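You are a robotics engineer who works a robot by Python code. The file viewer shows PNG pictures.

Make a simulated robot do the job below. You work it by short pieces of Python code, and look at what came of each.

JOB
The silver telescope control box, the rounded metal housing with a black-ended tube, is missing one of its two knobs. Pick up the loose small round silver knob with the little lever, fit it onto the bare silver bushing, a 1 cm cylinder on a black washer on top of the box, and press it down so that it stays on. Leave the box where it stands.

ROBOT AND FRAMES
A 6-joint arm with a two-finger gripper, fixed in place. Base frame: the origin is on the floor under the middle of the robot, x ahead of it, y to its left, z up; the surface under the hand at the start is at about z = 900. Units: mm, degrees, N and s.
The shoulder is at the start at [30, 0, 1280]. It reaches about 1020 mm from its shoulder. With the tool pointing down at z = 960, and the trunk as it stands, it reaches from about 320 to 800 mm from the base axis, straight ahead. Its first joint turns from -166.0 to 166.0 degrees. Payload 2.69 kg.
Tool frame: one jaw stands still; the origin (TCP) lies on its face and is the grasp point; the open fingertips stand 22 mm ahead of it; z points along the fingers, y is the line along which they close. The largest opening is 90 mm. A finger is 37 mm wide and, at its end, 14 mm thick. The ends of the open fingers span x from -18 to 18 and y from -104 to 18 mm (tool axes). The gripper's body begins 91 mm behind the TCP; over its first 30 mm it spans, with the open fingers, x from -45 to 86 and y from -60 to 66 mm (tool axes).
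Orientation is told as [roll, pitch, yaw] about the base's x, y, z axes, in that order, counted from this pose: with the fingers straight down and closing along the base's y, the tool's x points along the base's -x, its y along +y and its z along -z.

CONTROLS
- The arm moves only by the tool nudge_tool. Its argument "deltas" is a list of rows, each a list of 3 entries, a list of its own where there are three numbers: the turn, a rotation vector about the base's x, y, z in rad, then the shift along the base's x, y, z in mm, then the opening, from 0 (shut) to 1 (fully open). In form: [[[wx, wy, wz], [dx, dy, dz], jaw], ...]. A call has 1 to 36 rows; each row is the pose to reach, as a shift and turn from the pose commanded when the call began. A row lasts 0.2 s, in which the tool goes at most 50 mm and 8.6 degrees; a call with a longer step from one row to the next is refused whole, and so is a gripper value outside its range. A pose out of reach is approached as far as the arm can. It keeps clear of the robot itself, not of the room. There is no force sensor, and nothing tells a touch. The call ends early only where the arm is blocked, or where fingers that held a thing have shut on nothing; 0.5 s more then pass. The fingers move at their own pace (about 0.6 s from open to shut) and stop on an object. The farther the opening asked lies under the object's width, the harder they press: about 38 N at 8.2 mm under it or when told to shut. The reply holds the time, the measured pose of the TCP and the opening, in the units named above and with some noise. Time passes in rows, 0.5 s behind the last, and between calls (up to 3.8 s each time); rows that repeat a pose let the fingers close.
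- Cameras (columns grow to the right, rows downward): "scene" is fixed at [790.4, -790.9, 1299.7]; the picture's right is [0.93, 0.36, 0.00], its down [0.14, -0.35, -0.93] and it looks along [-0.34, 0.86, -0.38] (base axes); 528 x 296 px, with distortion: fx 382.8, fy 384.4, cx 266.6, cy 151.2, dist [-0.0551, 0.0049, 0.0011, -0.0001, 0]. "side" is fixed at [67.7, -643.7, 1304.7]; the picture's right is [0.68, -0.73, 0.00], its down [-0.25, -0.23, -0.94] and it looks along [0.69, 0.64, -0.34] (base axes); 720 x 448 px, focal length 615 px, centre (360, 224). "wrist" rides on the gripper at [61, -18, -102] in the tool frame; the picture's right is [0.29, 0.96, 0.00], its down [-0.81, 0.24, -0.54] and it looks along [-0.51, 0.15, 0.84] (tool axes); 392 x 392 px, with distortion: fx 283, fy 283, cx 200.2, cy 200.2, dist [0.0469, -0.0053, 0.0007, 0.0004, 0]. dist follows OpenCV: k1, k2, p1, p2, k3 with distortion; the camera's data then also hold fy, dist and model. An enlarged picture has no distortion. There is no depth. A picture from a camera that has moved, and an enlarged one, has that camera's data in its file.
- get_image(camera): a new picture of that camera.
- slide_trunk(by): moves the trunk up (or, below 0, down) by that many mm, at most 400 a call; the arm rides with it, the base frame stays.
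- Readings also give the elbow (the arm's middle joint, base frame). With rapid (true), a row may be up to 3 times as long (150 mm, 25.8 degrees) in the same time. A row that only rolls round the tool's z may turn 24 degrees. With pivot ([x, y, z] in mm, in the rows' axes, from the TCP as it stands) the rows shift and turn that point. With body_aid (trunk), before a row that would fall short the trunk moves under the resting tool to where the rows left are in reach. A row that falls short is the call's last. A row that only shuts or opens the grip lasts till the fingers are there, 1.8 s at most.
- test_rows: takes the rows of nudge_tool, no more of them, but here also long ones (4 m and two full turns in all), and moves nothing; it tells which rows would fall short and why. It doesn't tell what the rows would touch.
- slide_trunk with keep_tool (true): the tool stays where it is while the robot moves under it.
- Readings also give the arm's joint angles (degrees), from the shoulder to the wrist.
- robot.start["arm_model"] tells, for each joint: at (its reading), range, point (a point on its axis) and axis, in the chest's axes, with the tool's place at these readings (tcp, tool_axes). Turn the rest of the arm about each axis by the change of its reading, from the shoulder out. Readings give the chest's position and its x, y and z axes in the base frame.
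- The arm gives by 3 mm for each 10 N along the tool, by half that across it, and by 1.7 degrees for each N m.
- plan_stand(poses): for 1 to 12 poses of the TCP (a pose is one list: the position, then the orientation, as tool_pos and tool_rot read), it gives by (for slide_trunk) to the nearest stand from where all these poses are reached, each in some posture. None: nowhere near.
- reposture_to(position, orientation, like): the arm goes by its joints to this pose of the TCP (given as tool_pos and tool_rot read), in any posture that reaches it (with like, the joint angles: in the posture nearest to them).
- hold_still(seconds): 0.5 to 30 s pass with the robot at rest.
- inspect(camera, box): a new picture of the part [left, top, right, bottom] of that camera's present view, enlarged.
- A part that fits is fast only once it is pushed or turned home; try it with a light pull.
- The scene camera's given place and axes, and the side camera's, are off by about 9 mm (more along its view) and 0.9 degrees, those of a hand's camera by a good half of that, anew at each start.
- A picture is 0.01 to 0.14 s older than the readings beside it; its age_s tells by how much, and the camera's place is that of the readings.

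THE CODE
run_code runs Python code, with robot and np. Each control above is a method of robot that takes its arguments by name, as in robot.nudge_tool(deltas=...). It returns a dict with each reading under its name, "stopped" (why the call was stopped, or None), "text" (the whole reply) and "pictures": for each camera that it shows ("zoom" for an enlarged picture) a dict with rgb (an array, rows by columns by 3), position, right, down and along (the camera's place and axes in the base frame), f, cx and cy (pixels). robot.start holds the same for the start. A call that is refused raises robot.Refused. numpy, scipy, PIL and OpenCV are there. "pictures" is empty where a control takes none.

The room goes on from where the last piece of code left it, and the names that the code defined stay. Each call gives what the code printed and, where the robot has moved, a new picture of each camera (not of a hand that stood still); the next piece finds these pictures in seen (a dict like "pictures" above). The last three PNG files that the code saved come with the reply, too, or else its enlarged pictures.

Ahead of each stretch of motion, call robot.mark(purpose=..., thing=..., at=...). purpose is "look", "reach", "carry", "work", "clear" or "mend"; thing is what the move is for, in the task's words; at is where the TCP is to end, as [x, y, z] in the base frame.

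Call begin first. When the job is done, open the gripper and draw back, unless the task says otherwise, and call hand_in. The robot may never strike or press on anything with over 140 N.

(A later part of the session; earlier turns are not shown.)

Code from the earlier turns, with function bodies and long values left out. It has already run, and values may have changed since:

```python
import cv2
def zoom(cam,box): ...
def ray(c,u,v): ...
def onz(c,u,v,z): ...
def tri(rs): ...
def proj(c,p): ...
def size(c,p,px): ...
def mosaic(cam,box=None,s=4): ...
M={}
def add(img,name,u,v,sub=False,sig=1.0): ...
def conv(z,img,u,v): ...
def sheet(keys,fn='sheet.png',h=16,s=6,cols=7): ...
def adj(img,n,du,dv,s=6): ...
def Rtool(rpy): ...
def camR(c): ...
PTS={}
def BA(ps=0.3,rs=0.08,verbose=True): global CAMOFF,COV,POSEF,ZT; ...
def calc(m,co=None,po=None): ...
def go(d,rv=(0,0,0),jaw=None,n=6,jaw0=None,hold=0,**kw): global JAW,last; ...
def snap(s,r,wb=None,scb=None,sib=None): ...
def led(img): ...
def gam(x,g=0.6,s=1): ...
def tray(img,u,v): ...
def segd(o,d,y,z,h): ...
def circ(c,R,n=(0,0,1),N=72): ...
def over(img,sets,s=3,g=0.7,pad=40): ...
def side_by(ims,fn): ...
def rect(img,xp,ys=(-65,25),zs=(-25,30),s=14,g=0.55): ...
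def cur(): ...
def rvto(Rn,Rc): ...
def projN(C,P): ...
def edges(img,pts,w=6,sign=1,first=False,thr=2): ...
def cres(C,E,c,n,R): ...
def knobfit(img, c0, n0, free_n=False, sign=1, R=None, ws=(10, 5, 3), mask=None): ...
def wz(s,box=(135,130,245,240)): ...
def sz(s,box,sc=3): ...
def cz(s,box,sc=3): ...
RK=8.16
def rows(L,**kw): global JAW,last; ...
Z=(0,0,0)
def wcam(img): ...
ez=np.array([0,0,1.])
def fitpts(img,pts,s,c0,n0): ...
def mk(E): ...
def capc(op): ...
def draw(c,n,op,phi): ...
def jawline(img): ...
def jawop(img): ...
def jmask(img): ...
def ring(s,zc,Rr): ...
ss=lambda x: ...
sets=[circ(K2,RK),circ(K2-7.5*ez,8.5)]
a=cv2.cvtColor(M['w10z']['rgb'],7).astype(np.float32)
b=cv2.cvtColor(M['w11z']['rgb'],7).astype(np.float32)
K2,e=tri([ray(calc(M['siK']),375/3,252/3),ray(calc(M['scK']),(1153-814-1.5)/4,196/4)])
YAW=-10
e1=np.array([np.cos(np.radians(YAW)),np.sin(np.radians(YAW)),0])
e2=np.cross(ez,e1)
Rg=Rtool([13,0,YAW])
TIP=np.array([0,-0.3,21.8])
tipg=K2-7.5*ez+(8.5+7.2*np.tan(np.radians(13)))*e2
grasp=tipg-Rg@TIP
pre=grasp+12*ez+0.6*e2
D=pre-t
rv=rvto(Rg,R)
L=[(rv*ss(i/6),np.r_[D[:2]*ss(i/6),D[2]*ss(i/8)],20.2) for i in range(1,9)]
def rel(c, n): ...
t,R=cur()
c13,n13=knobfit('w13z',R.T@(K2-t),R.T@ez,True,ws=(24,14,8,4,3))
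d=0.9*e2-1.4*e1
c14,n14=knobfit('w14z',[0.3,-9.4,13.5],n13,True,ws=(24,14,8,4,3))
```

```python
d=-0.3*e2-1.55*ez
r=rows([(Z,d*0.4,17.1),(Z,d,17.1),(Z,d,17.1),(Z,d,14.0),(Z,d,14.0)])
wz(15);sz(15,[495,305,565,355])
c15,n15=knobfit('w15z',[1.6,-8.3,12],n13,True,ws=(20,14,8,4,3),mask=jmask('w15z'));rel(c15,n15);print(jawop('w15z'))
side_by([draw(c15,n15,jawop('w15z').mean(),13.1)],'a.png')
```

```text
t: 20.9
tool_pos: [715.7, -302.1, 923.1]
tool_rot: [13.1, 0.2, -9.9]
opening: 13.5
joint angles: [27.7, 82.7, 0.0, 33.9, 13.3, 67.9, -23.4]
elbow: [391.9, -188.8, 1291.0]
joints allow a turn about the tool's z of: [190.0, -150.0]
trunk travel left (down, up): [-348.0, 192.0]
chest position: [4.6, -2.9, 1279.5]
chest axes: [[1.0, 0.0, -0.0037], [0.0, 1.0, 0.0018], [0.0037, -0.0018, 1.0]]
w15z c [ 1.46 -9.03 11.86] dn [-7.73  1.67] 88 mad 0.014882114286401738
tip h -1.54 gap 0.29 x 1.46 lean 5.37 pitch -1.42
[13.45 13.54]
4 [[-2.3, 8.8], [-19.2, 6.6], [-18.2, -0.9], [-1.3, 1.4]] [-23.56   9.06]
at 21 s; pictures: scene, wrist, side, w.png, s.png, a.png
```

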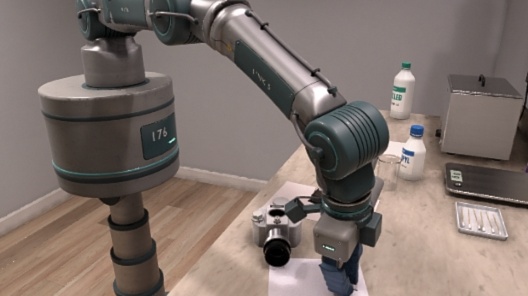

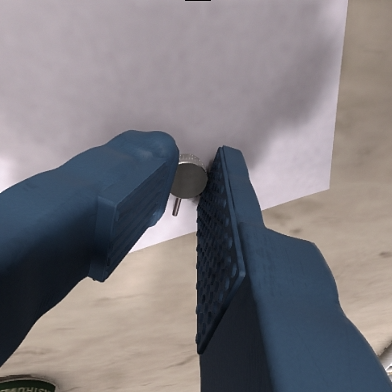

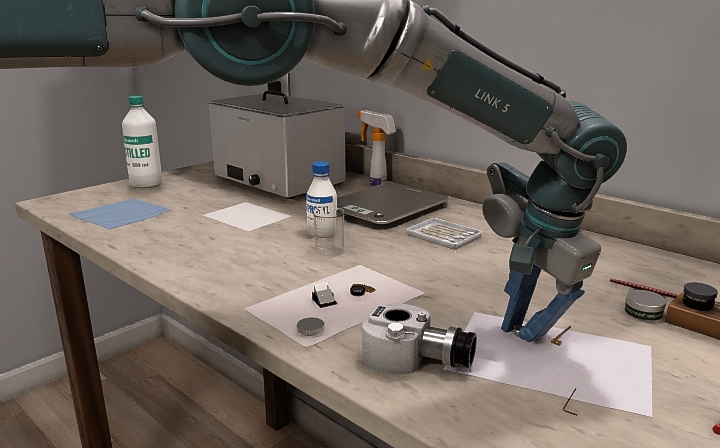

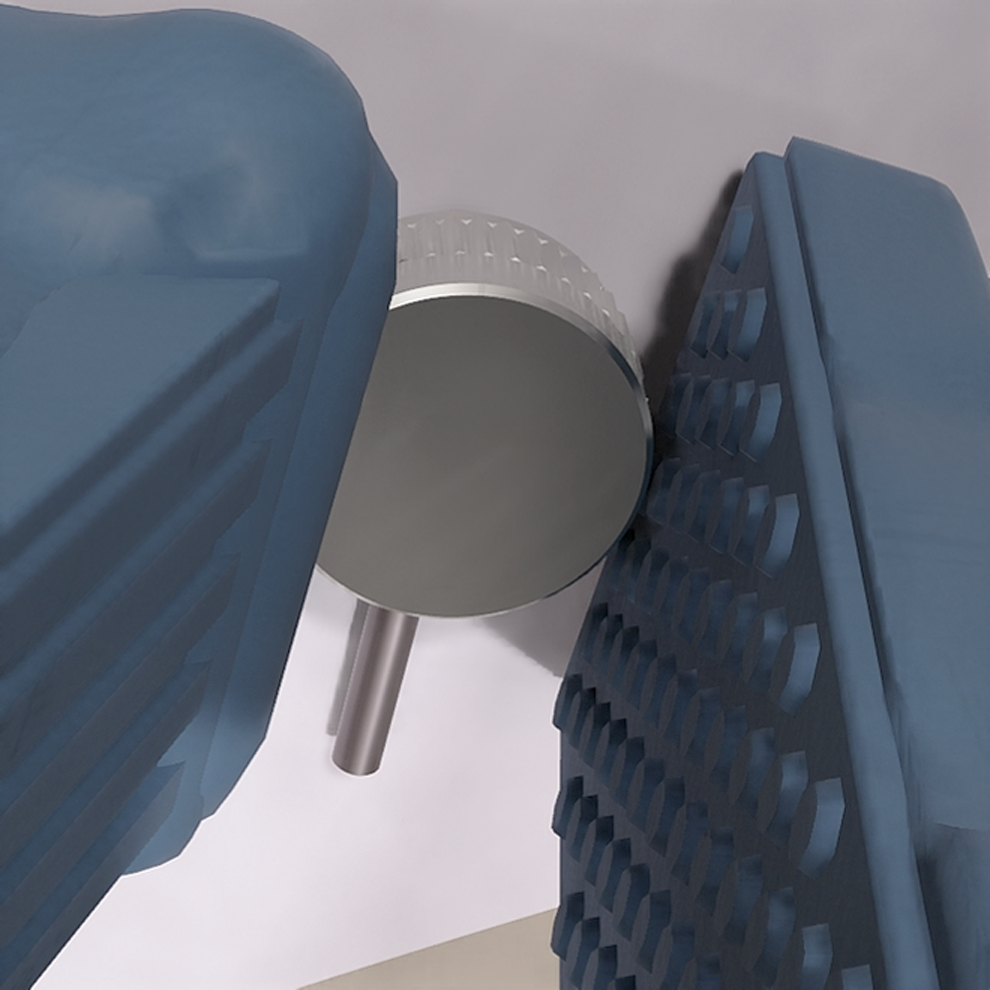

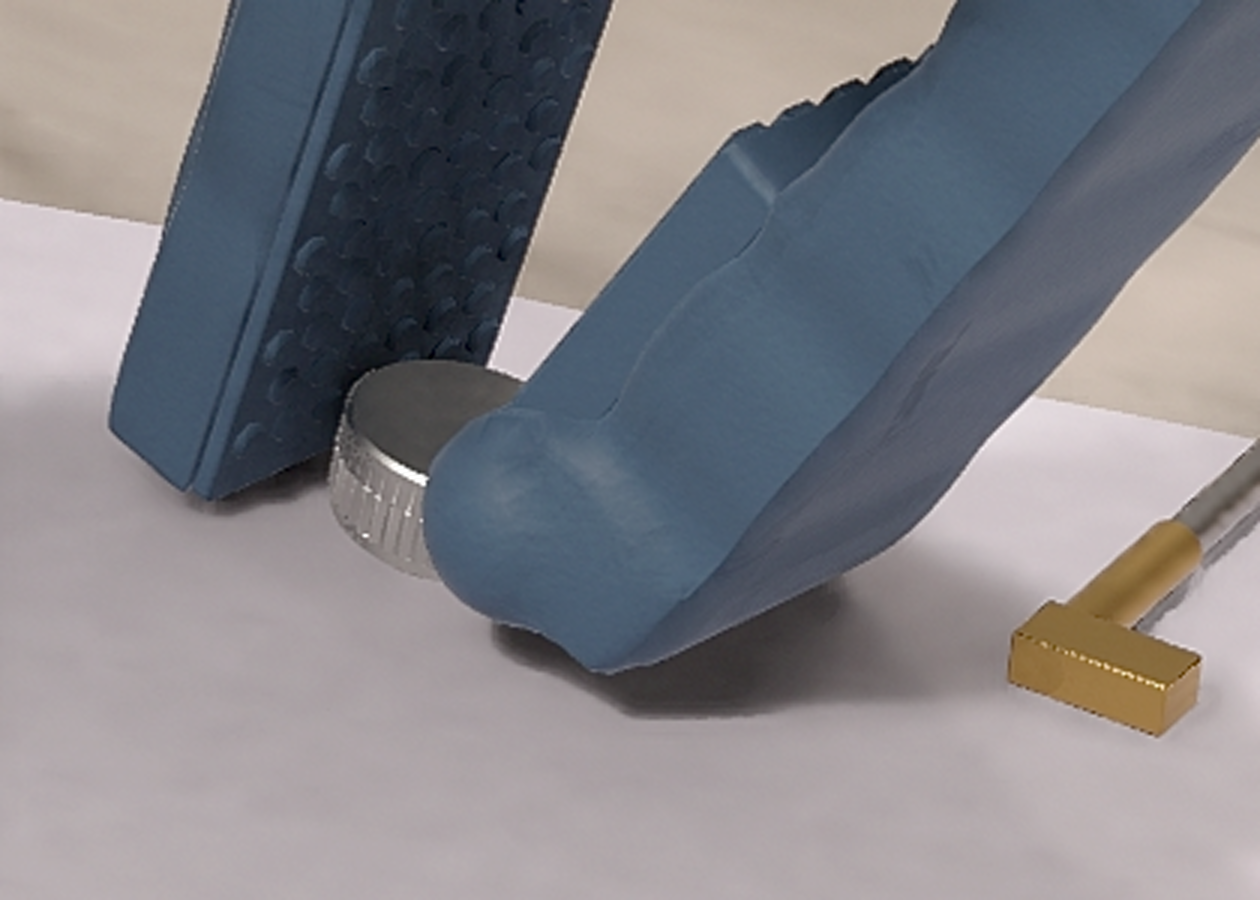

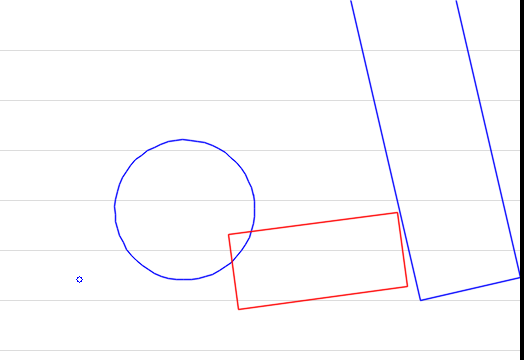

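```python
t,R=cur();pv=[float(a) for a in R@TIP];rv=2.8*e1
r=rows([(Z,3.0*ez,14.0),(rv*0.4,4.6*ez,14.0),(rv,4.6*ez,20.2),(rv,4.0*ez,20.2)],pivot=pv)
wz(16);sz(16,[495,305,565,355])
t,R=cur()
c16,n16=knobfit('w16z',[1.5,-9.5,15],R.T@ez,True,ws=(20,14,8,4,3));rel(c16,n16);print(jawop('w16z'))
side_by([draw(c16,n16,jawop('w16z').mean(),15.9)],'a.png')
```

```text
t: 21.9
tool_pos: [714.3, -303.1, 925.5]
tool_rot: [15.5, 0.2, -9.8]
opening: 19.5
joint angles: [28.5, 83.4, 0.0, 32.4, 15.6, 69.9, -24.8]
elbow: [390.6, -194.6, 1286.5]
joints allow a turn about the tool's z of: [190.0, -140.0]
trunk travel left (down, up): [-348.0, 192.0]
chest position: [4.6, -2.1, 1278.6]
chest axes: [[1.0, 0.0001, -0.0042], [-0.0001, 1.0, 0.0023], [0.0042, -0.0023, 1.0]]
w16z c [ 1.15 -8.92 14.54] dn [-0.3   0.84] 165 mad 0.014257535966061496
tip h 2.76 gap 0.50 x 1.15 lean 15.20 pitch -0.61
[19.61 19.61]
4 [[-1.8, 4.7], [-18.8, 4.5], [-18.7, -3.0], [-1.7, -2.8]] [-29.41   4.68]
at 22 s; pictures: scene, wrist, side, w.png, s.png, a.png
```

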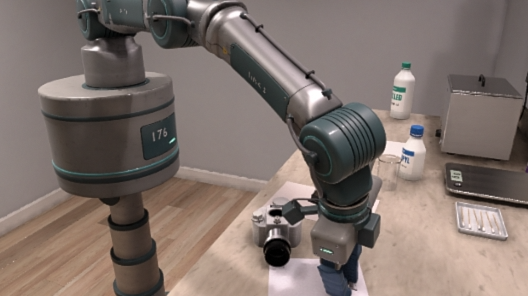

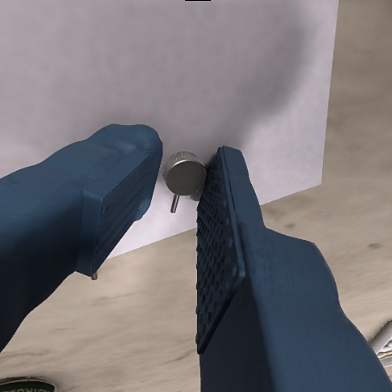

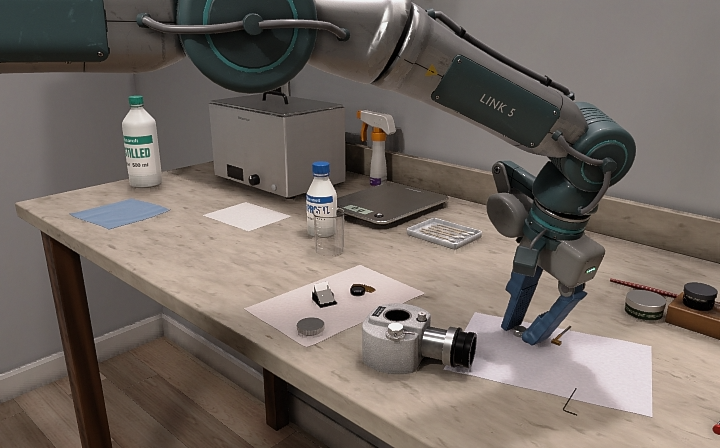

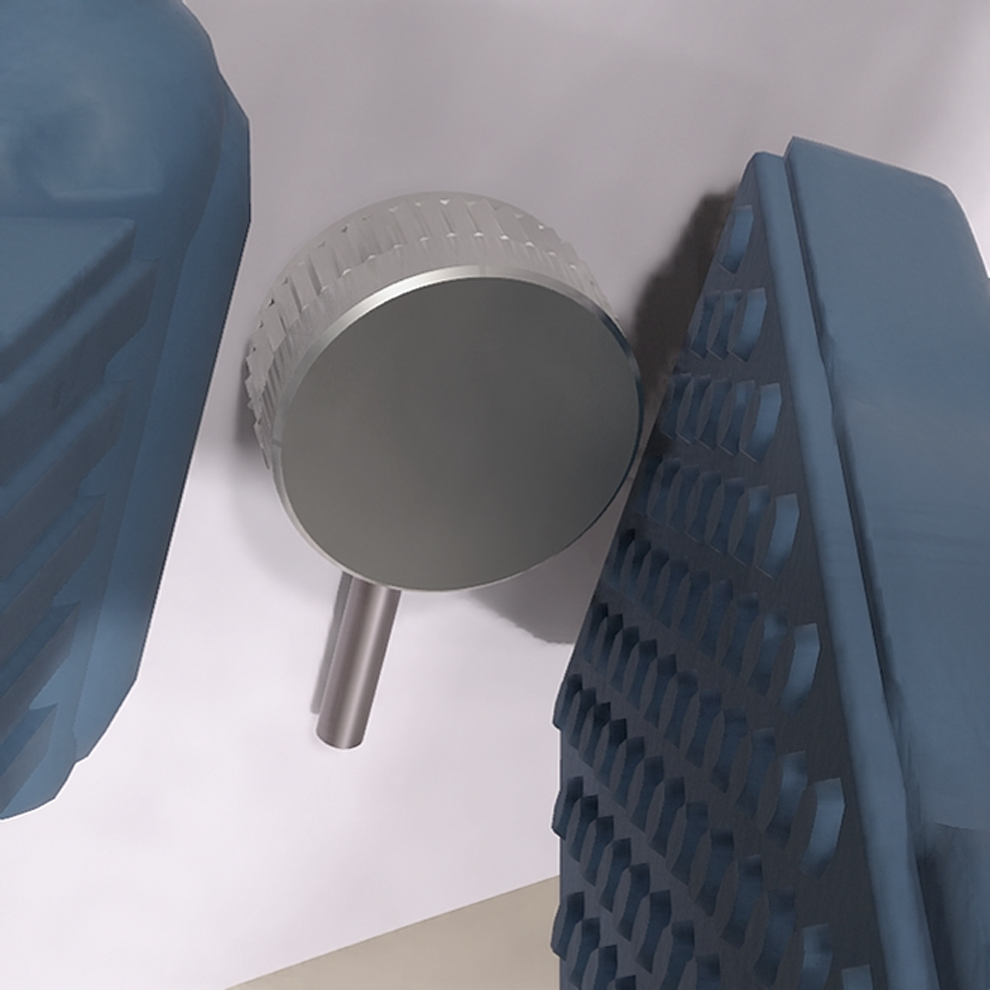

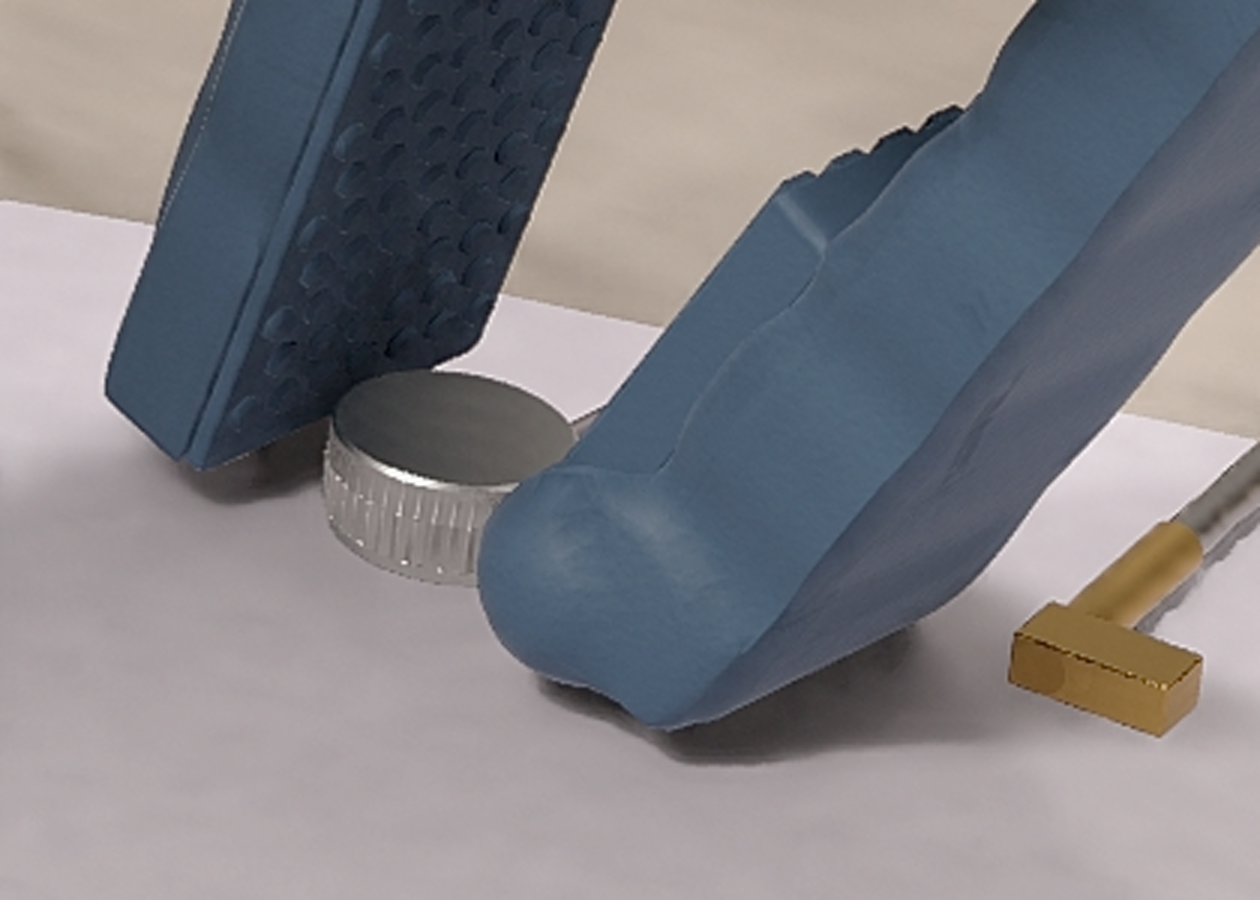

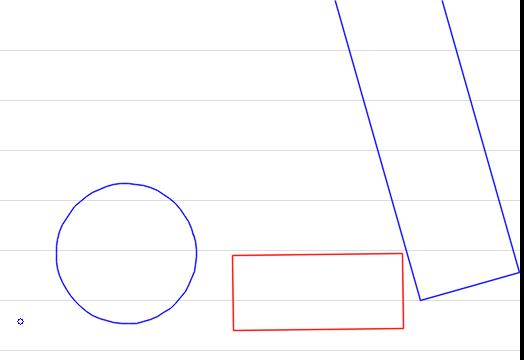

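```python
t,R=cur();pv=[float(a) for a in R@TIP];rv=0.6*e1
r=rows([(rv*.5,0.6*e2-0.4*ez,17.1),(rv,0.85*e2-2.1*ez,17.1)],pivot=pv)
wz(17);sz(17,[495,305,565,355])
t,R=cur()
c17,n17=knobfit('w17z',[1.2,-9.1,12.5],R.T@ez,False,ws=(20,14,8,4,3),mask=jmask('w17z'));rel(c17,n17);print(jawop('w17z'))
side_by([draw(c17,n17,jawop('w17z').mean(),16.1)],'a.png')
```

```text
t: 22.8
tool_pos: [714.0, -301.8, 923.8]
tool_rot: [16.3, 0.1, -10.0]
opening: 16.8
joint angles: [28.7, 83.8, 0.0, 32.0, 16.5, 70.2, -25.2]
elbow: [388.8, -199.1, 1285.2]
joints allow a turn about the tool's z of: [190.0, -140.0]
trunk travel left (down, up): [-348.0, 192.0]
chest position: [4.6, -1.6, 1278.7]
chest axes: [[1.0, 0.0, -0.0042], [0.0, 1.0, 0.0019], [0.0042, -0.0019, 1.0]]
w17z c [ 0.47 -9.3  12.23] dn [0. 0.] 141 mad 0.021132457937284244
tip h 0.84 gap 0.93 x 0.47 lean 16.30 pitch 0.10
[16.5  16.57]
4 [[-2.8, 6.7], [-19.8, 6.7], [-19.8, -0.8], [-2.8, -0.8]] [-26.69   6.15]
at 23 s; pictures: scene, wrist, side, w.png, s.png, a.png
```

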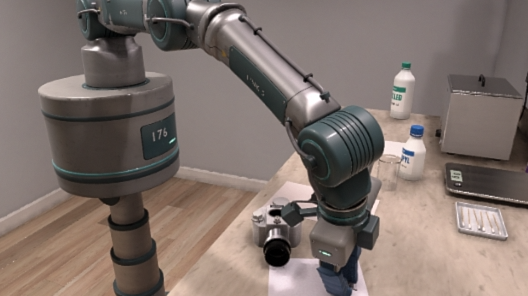

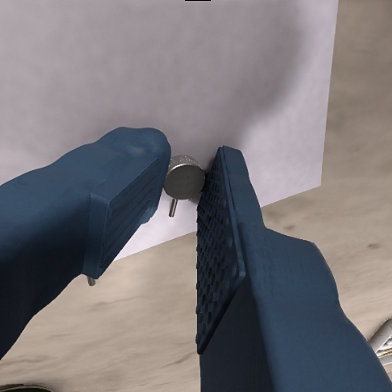

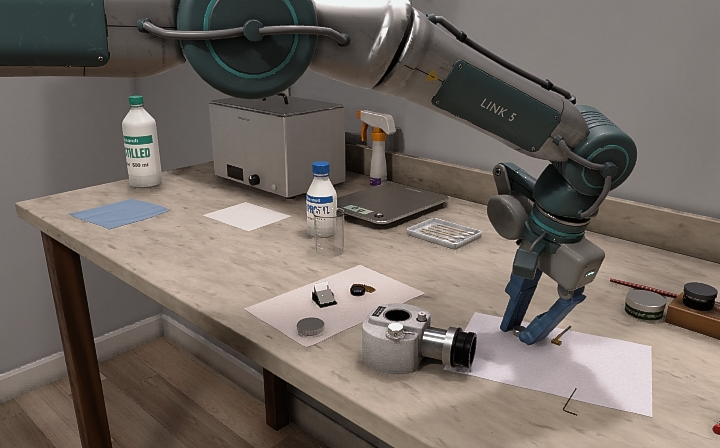

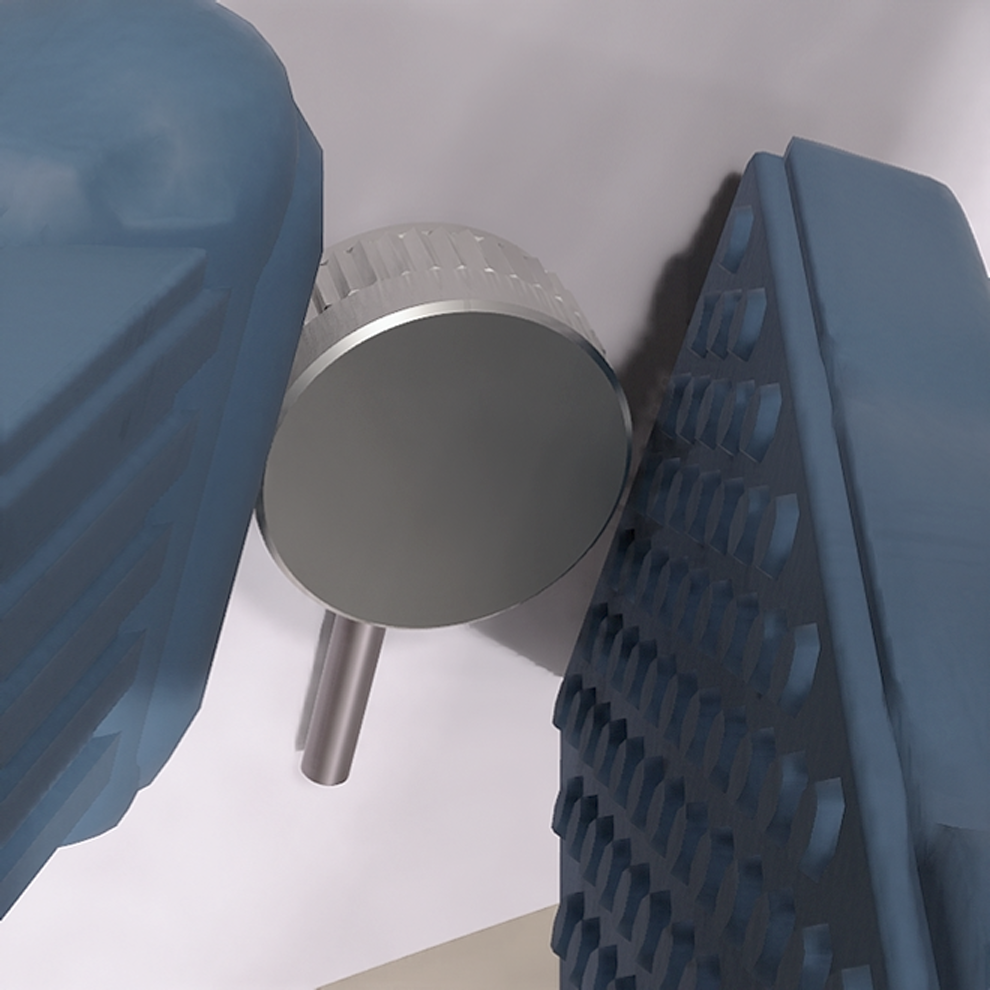

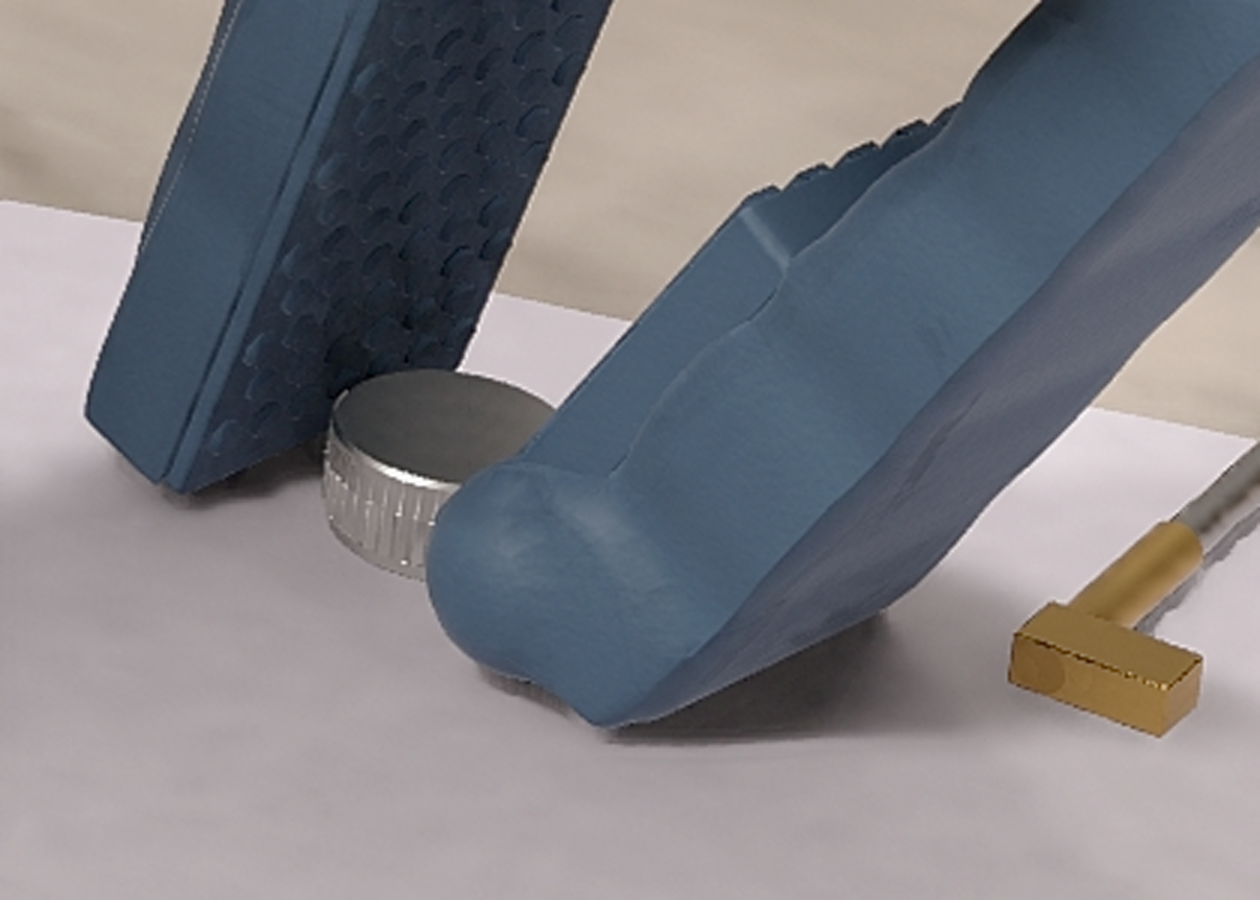

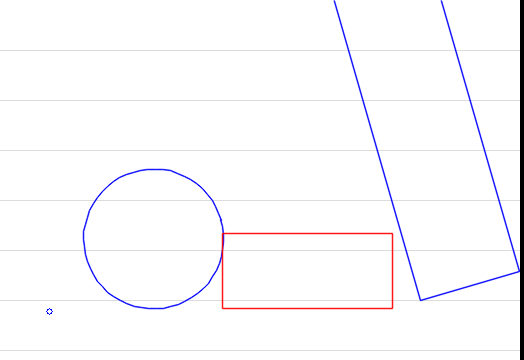

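```python
d=-0.3*e2-1.1*ez
r=rows([(Z,d,17.1),(Z,d,17.1),(Z,d,14.0),(Z,d,14.0)])
wz(18);sz(18,[495,305,565,355])
t,R=cur()
c18,n18=knobfit('w18z',[0.5,-8.2,11.6],R.T@ez,True,ws=(14,8,4,3),mask=jmask('w18z'));rel(c18,n18);print(jawop('w18z'))
side_by([draw(c18,n18,jawop('w18z').mean(),16.2)],'a.png')
```

```text
t: 24.0
tool_pos: [712.7, -304.7, 924.5]
tool_rot: [16.6, 0.2, -10.0]
opening: 13.7
joint angles: [28.8, 84.6, 0.0, 30.4, 16.4, 71.1, -25.0]
elbow: [387.4, -197.3, 1280.6]
joints allow a turn about the tool's z of: [190.0, -140.0]
trunk travel left (down, up): [-348.0, 192.0]
chest position: [4.2, -1.7, 1278.7]
chest axes: [[1.0, 0.0, -0.0038], [0.0, 1.0, 0.0019], [0.0038, -0.0019, 1.0]]
w18z c [ 2.1  -9.07 10.97] dn [-9.43  2.54] 90 mad 0.01590896471126335
tip h -2.06 gap 0.38 x 2.10 lean 7.18 pitch -2.28
[13.4  13.47]
4 [[-3.1, 9.3], [-19.8, 6.6], [-18.7, -0.8], [-1.9, 1.9]] [-23.96   7.8 ]
at 24 s; pictures: scene, wrist, side, w.png, s.png, a.png
```

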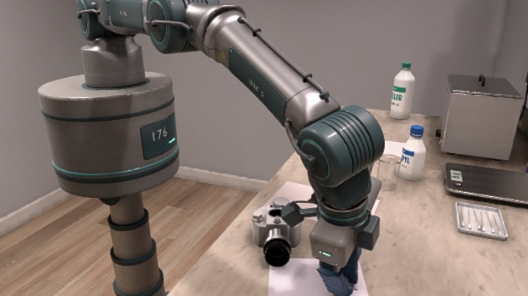

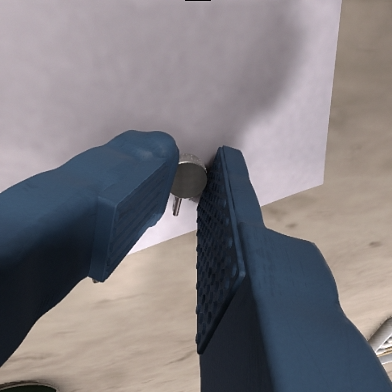

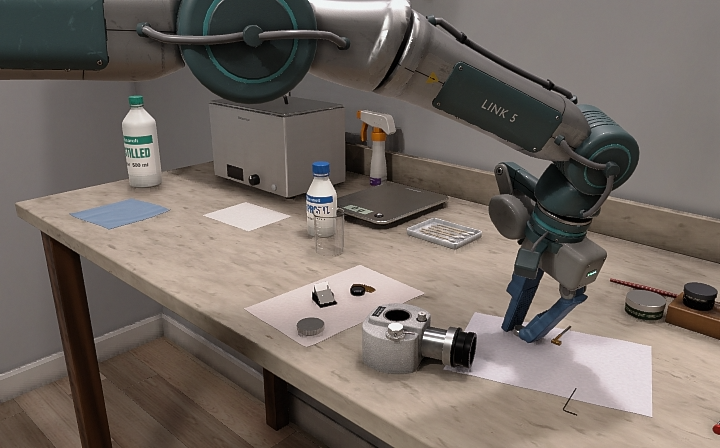

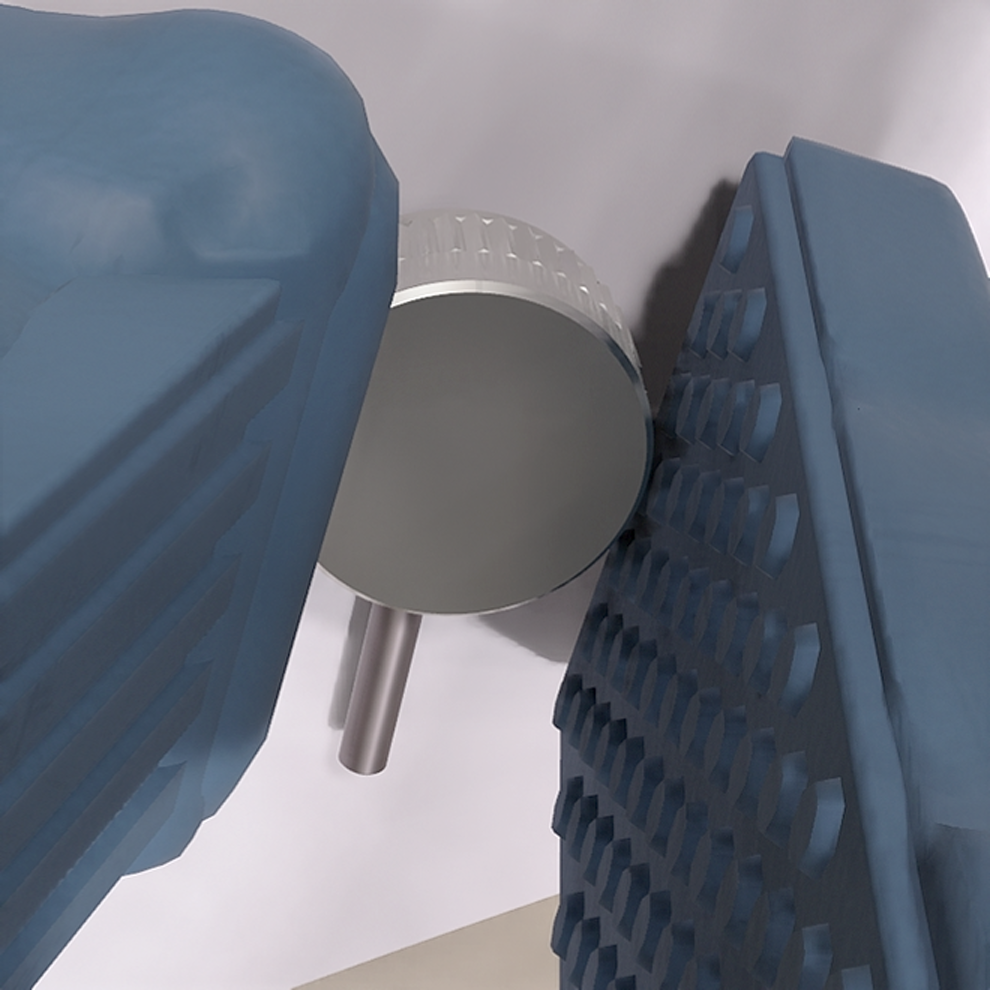

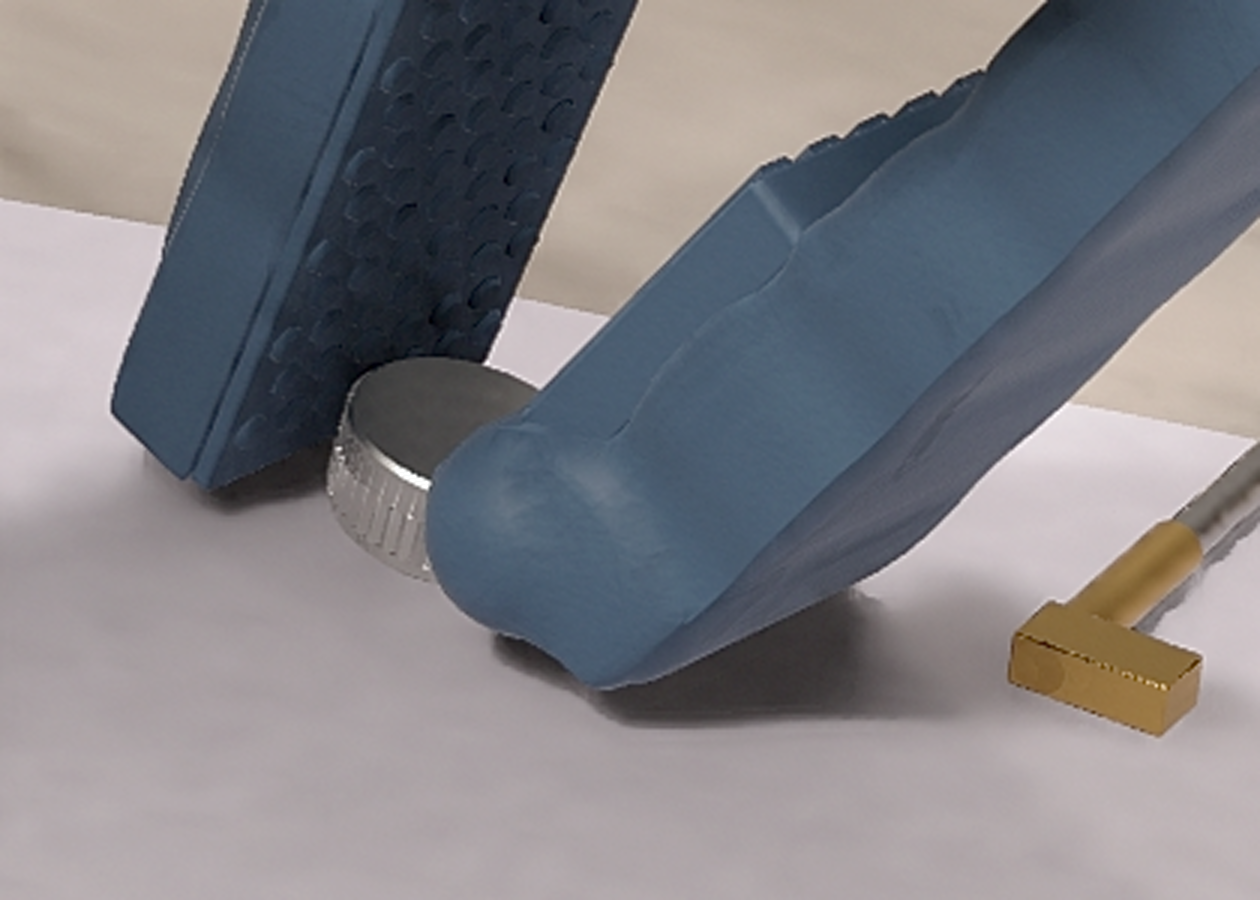

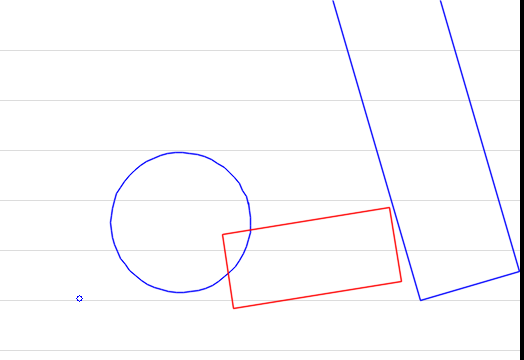

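```python
r=rows([(Z,1.5*ez,14.0),(Z,3.5*ez,14.0),(Z,5*ez,14.0)])
wz(19);sz(19,[495,305,565,355])
t,R=cur()
try:
    c19,n19=knobfit('w19z',c18,n18,True,ws=(20,14,8,4,3),mask=jmask('w19z'));rel(c19,n19);print(jawop('w19z'))
    side_by([draw(c19,n19,jawop('w19z').mean(),16.4)],'a.png')
except Exception as e: print(e)
```

```text
t: 25.0
tool_pos: [714.1, -302.3, 929.1]
tool_rot: [16.6, 0.2, -10.0]
opening: 13.7
joint angles: [28.8, 83.7, 0.0, 31.5, 16.5, 70.9, -25.0]
elbow: [386.3, -198.3, 1285.0]
joints allow a turn about the tool's z of: [190.0, -140.0]
trunk travel left (down, up): [-348.0, 192.0]
chest position: [4.4, -1.7, 1278.6]
chest axes: [[1.0, 0.0001, -0.004], [-0.0001, 1.0, 0.0019], [0.004, -0.0019, 1.0]]
w19z c [  0.8  -10.72  17.59] dn [-37.26 -54.37] 109 mad 0.007107713495576817
tip h 0.40 gap 6.05 x 0.80 lean -40.17 pitch 43.39
[13.51 13.6 ]
4 [[-6.5, 8.2], [-15.9, -6.0], [-9.6, -10.1], [-0.2, 4.1]] [-24.09   7.65]
at 25 s; pictures: scene, wrist, side, w.png, s.png, a.png
```

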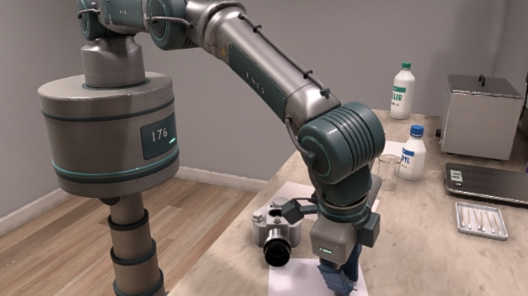

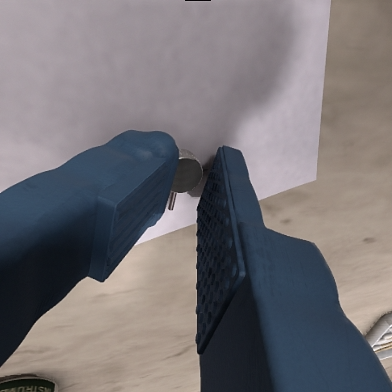

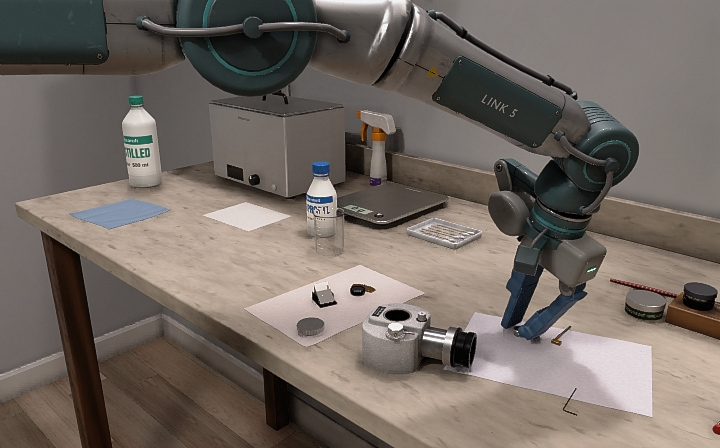

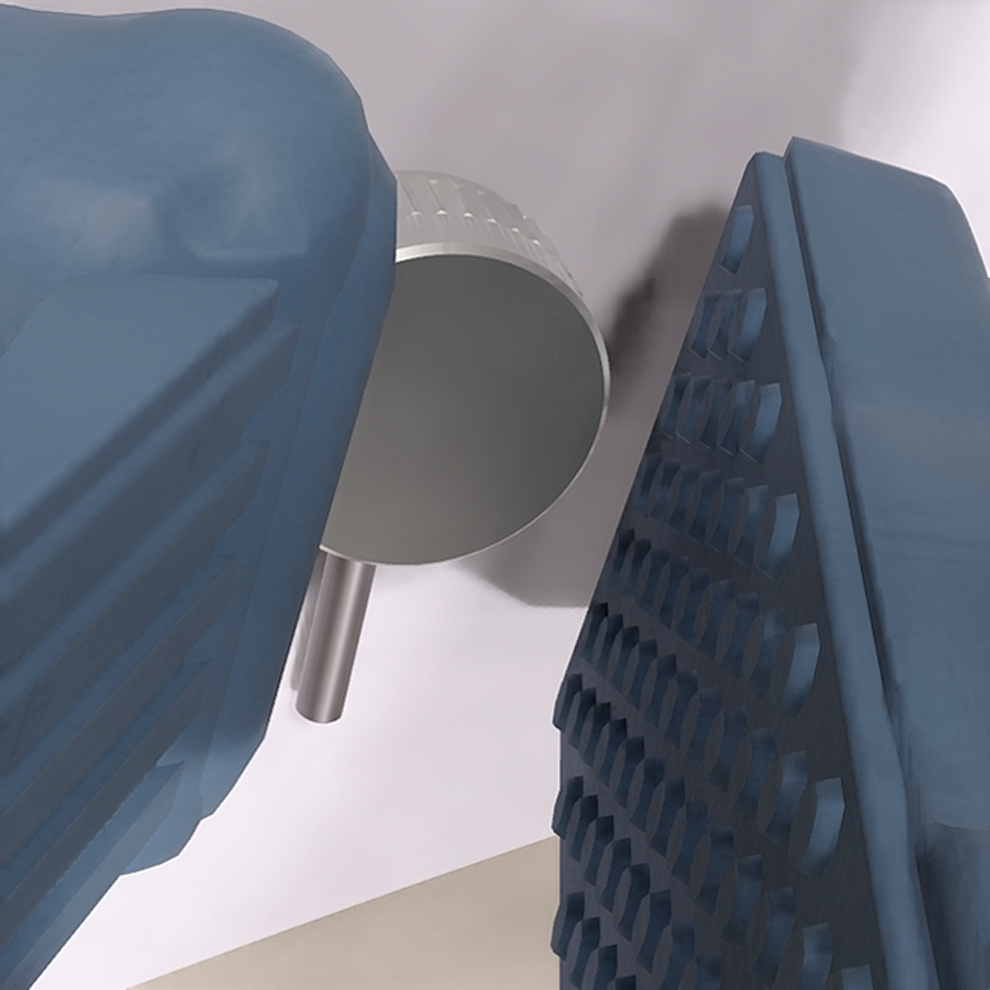

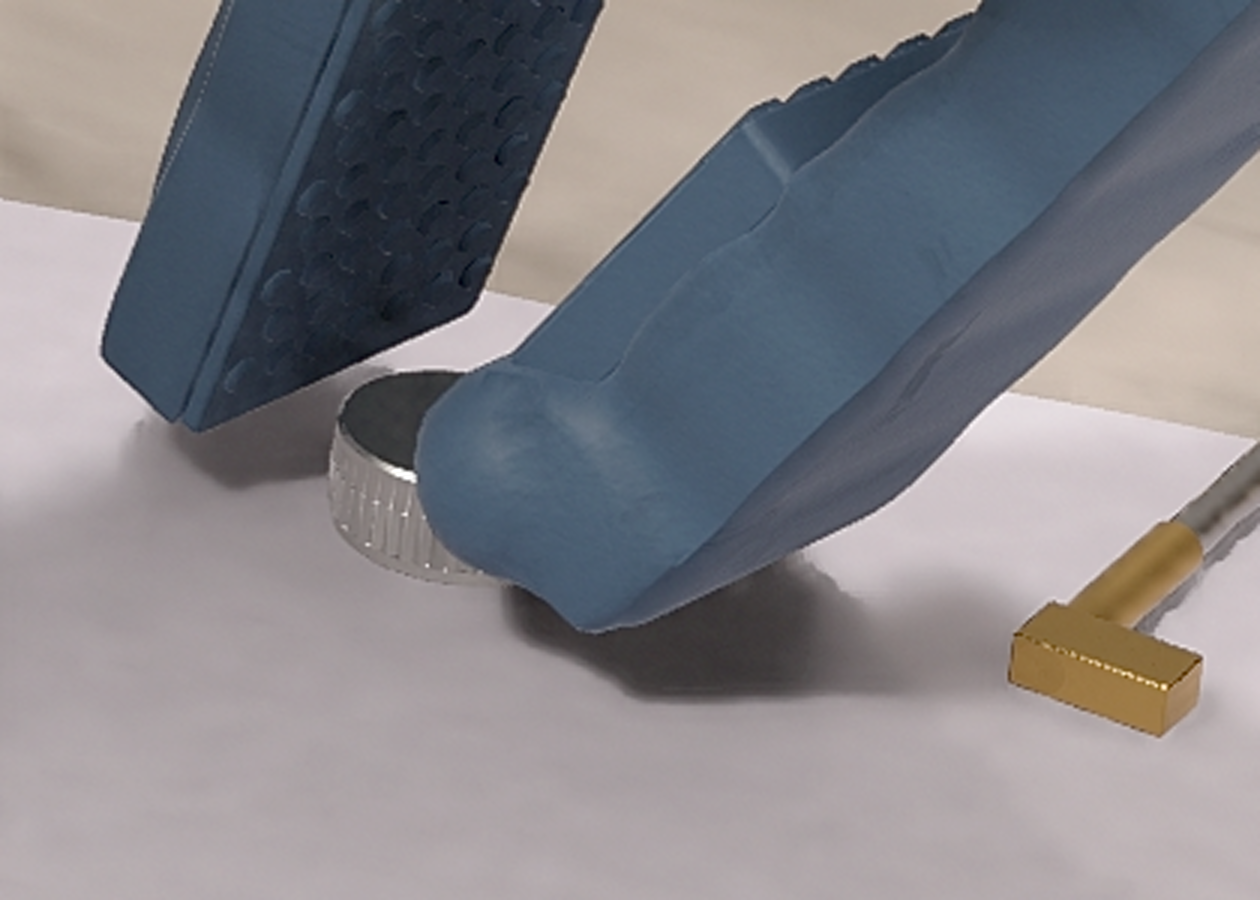

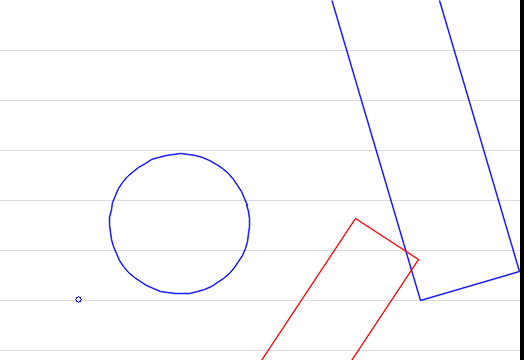

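```python
def state(s,c0,free=False,n0=None,ws=(20,14,8,4,3),box=(495,305,565,355)):
    wz(s);sz(s,box);t,R=cur();img='w%dz'%s
    c,n=knobfit(img,c0,R.T@ez if n0 is None else n0,free,ws=ws,mask=jmask(img));rel(c,n);print('jaw',jawop(img))
    side_by([draw(c,n,jawop(img).mean(),last['tool_rot'][0])],'a.png');return c,n
t,R=cur();pv=[float(a) for a in R@TIP];rv=-0.3*e1
r=rows([(rv*0,-0.3*ez,19.3),(rv*.6,-2.3*ez,19.3),(rv,-3.8*ez,19.3),(rv,-3.8*ez,19.3)],pivot=pv)
c20,n20=state(20,[0.8,-9.5,14])
```

```text
t: 26.2
tool_pos: [715.7, -303.7, 924.0]
tool_rot: [16.2, 0.1, -10.0]
opening: 19.7
joint angles: [28.7, 84.0, 0.0, 31.6, 16.2, 70.3, -25.0]
elbow: [387.0, -193.8, 1282.4]
joints allow a turn about the tool's z of: [190.0, -140.0]
trunk travel left (down, up): [-348.0, 192.0]
chest position: [4.5, -1.7, 1278.6]
chest axes: [[1.0, 0.0, -0.0041], [0.0, 1.0, 0.002], [0.0041, -0.002, 1.0]]
w20z c [ 0.73 -8.9  13.55] dn [0. 0.] 147 mad 0.007482614003636812
tip h 1.97 gap 0.52 x 0.73 lean 16.20 pitch 0.10
jaw [19.61 19.61]
4 [[-2.1, 5.5], [-19.1, 5.5], [-19.1, -2.0], [-2.1, -2.0]] [-29.44   4.52]
at 26 s; pictures: scene, wrist, side, w.png, s.png, a.png
```

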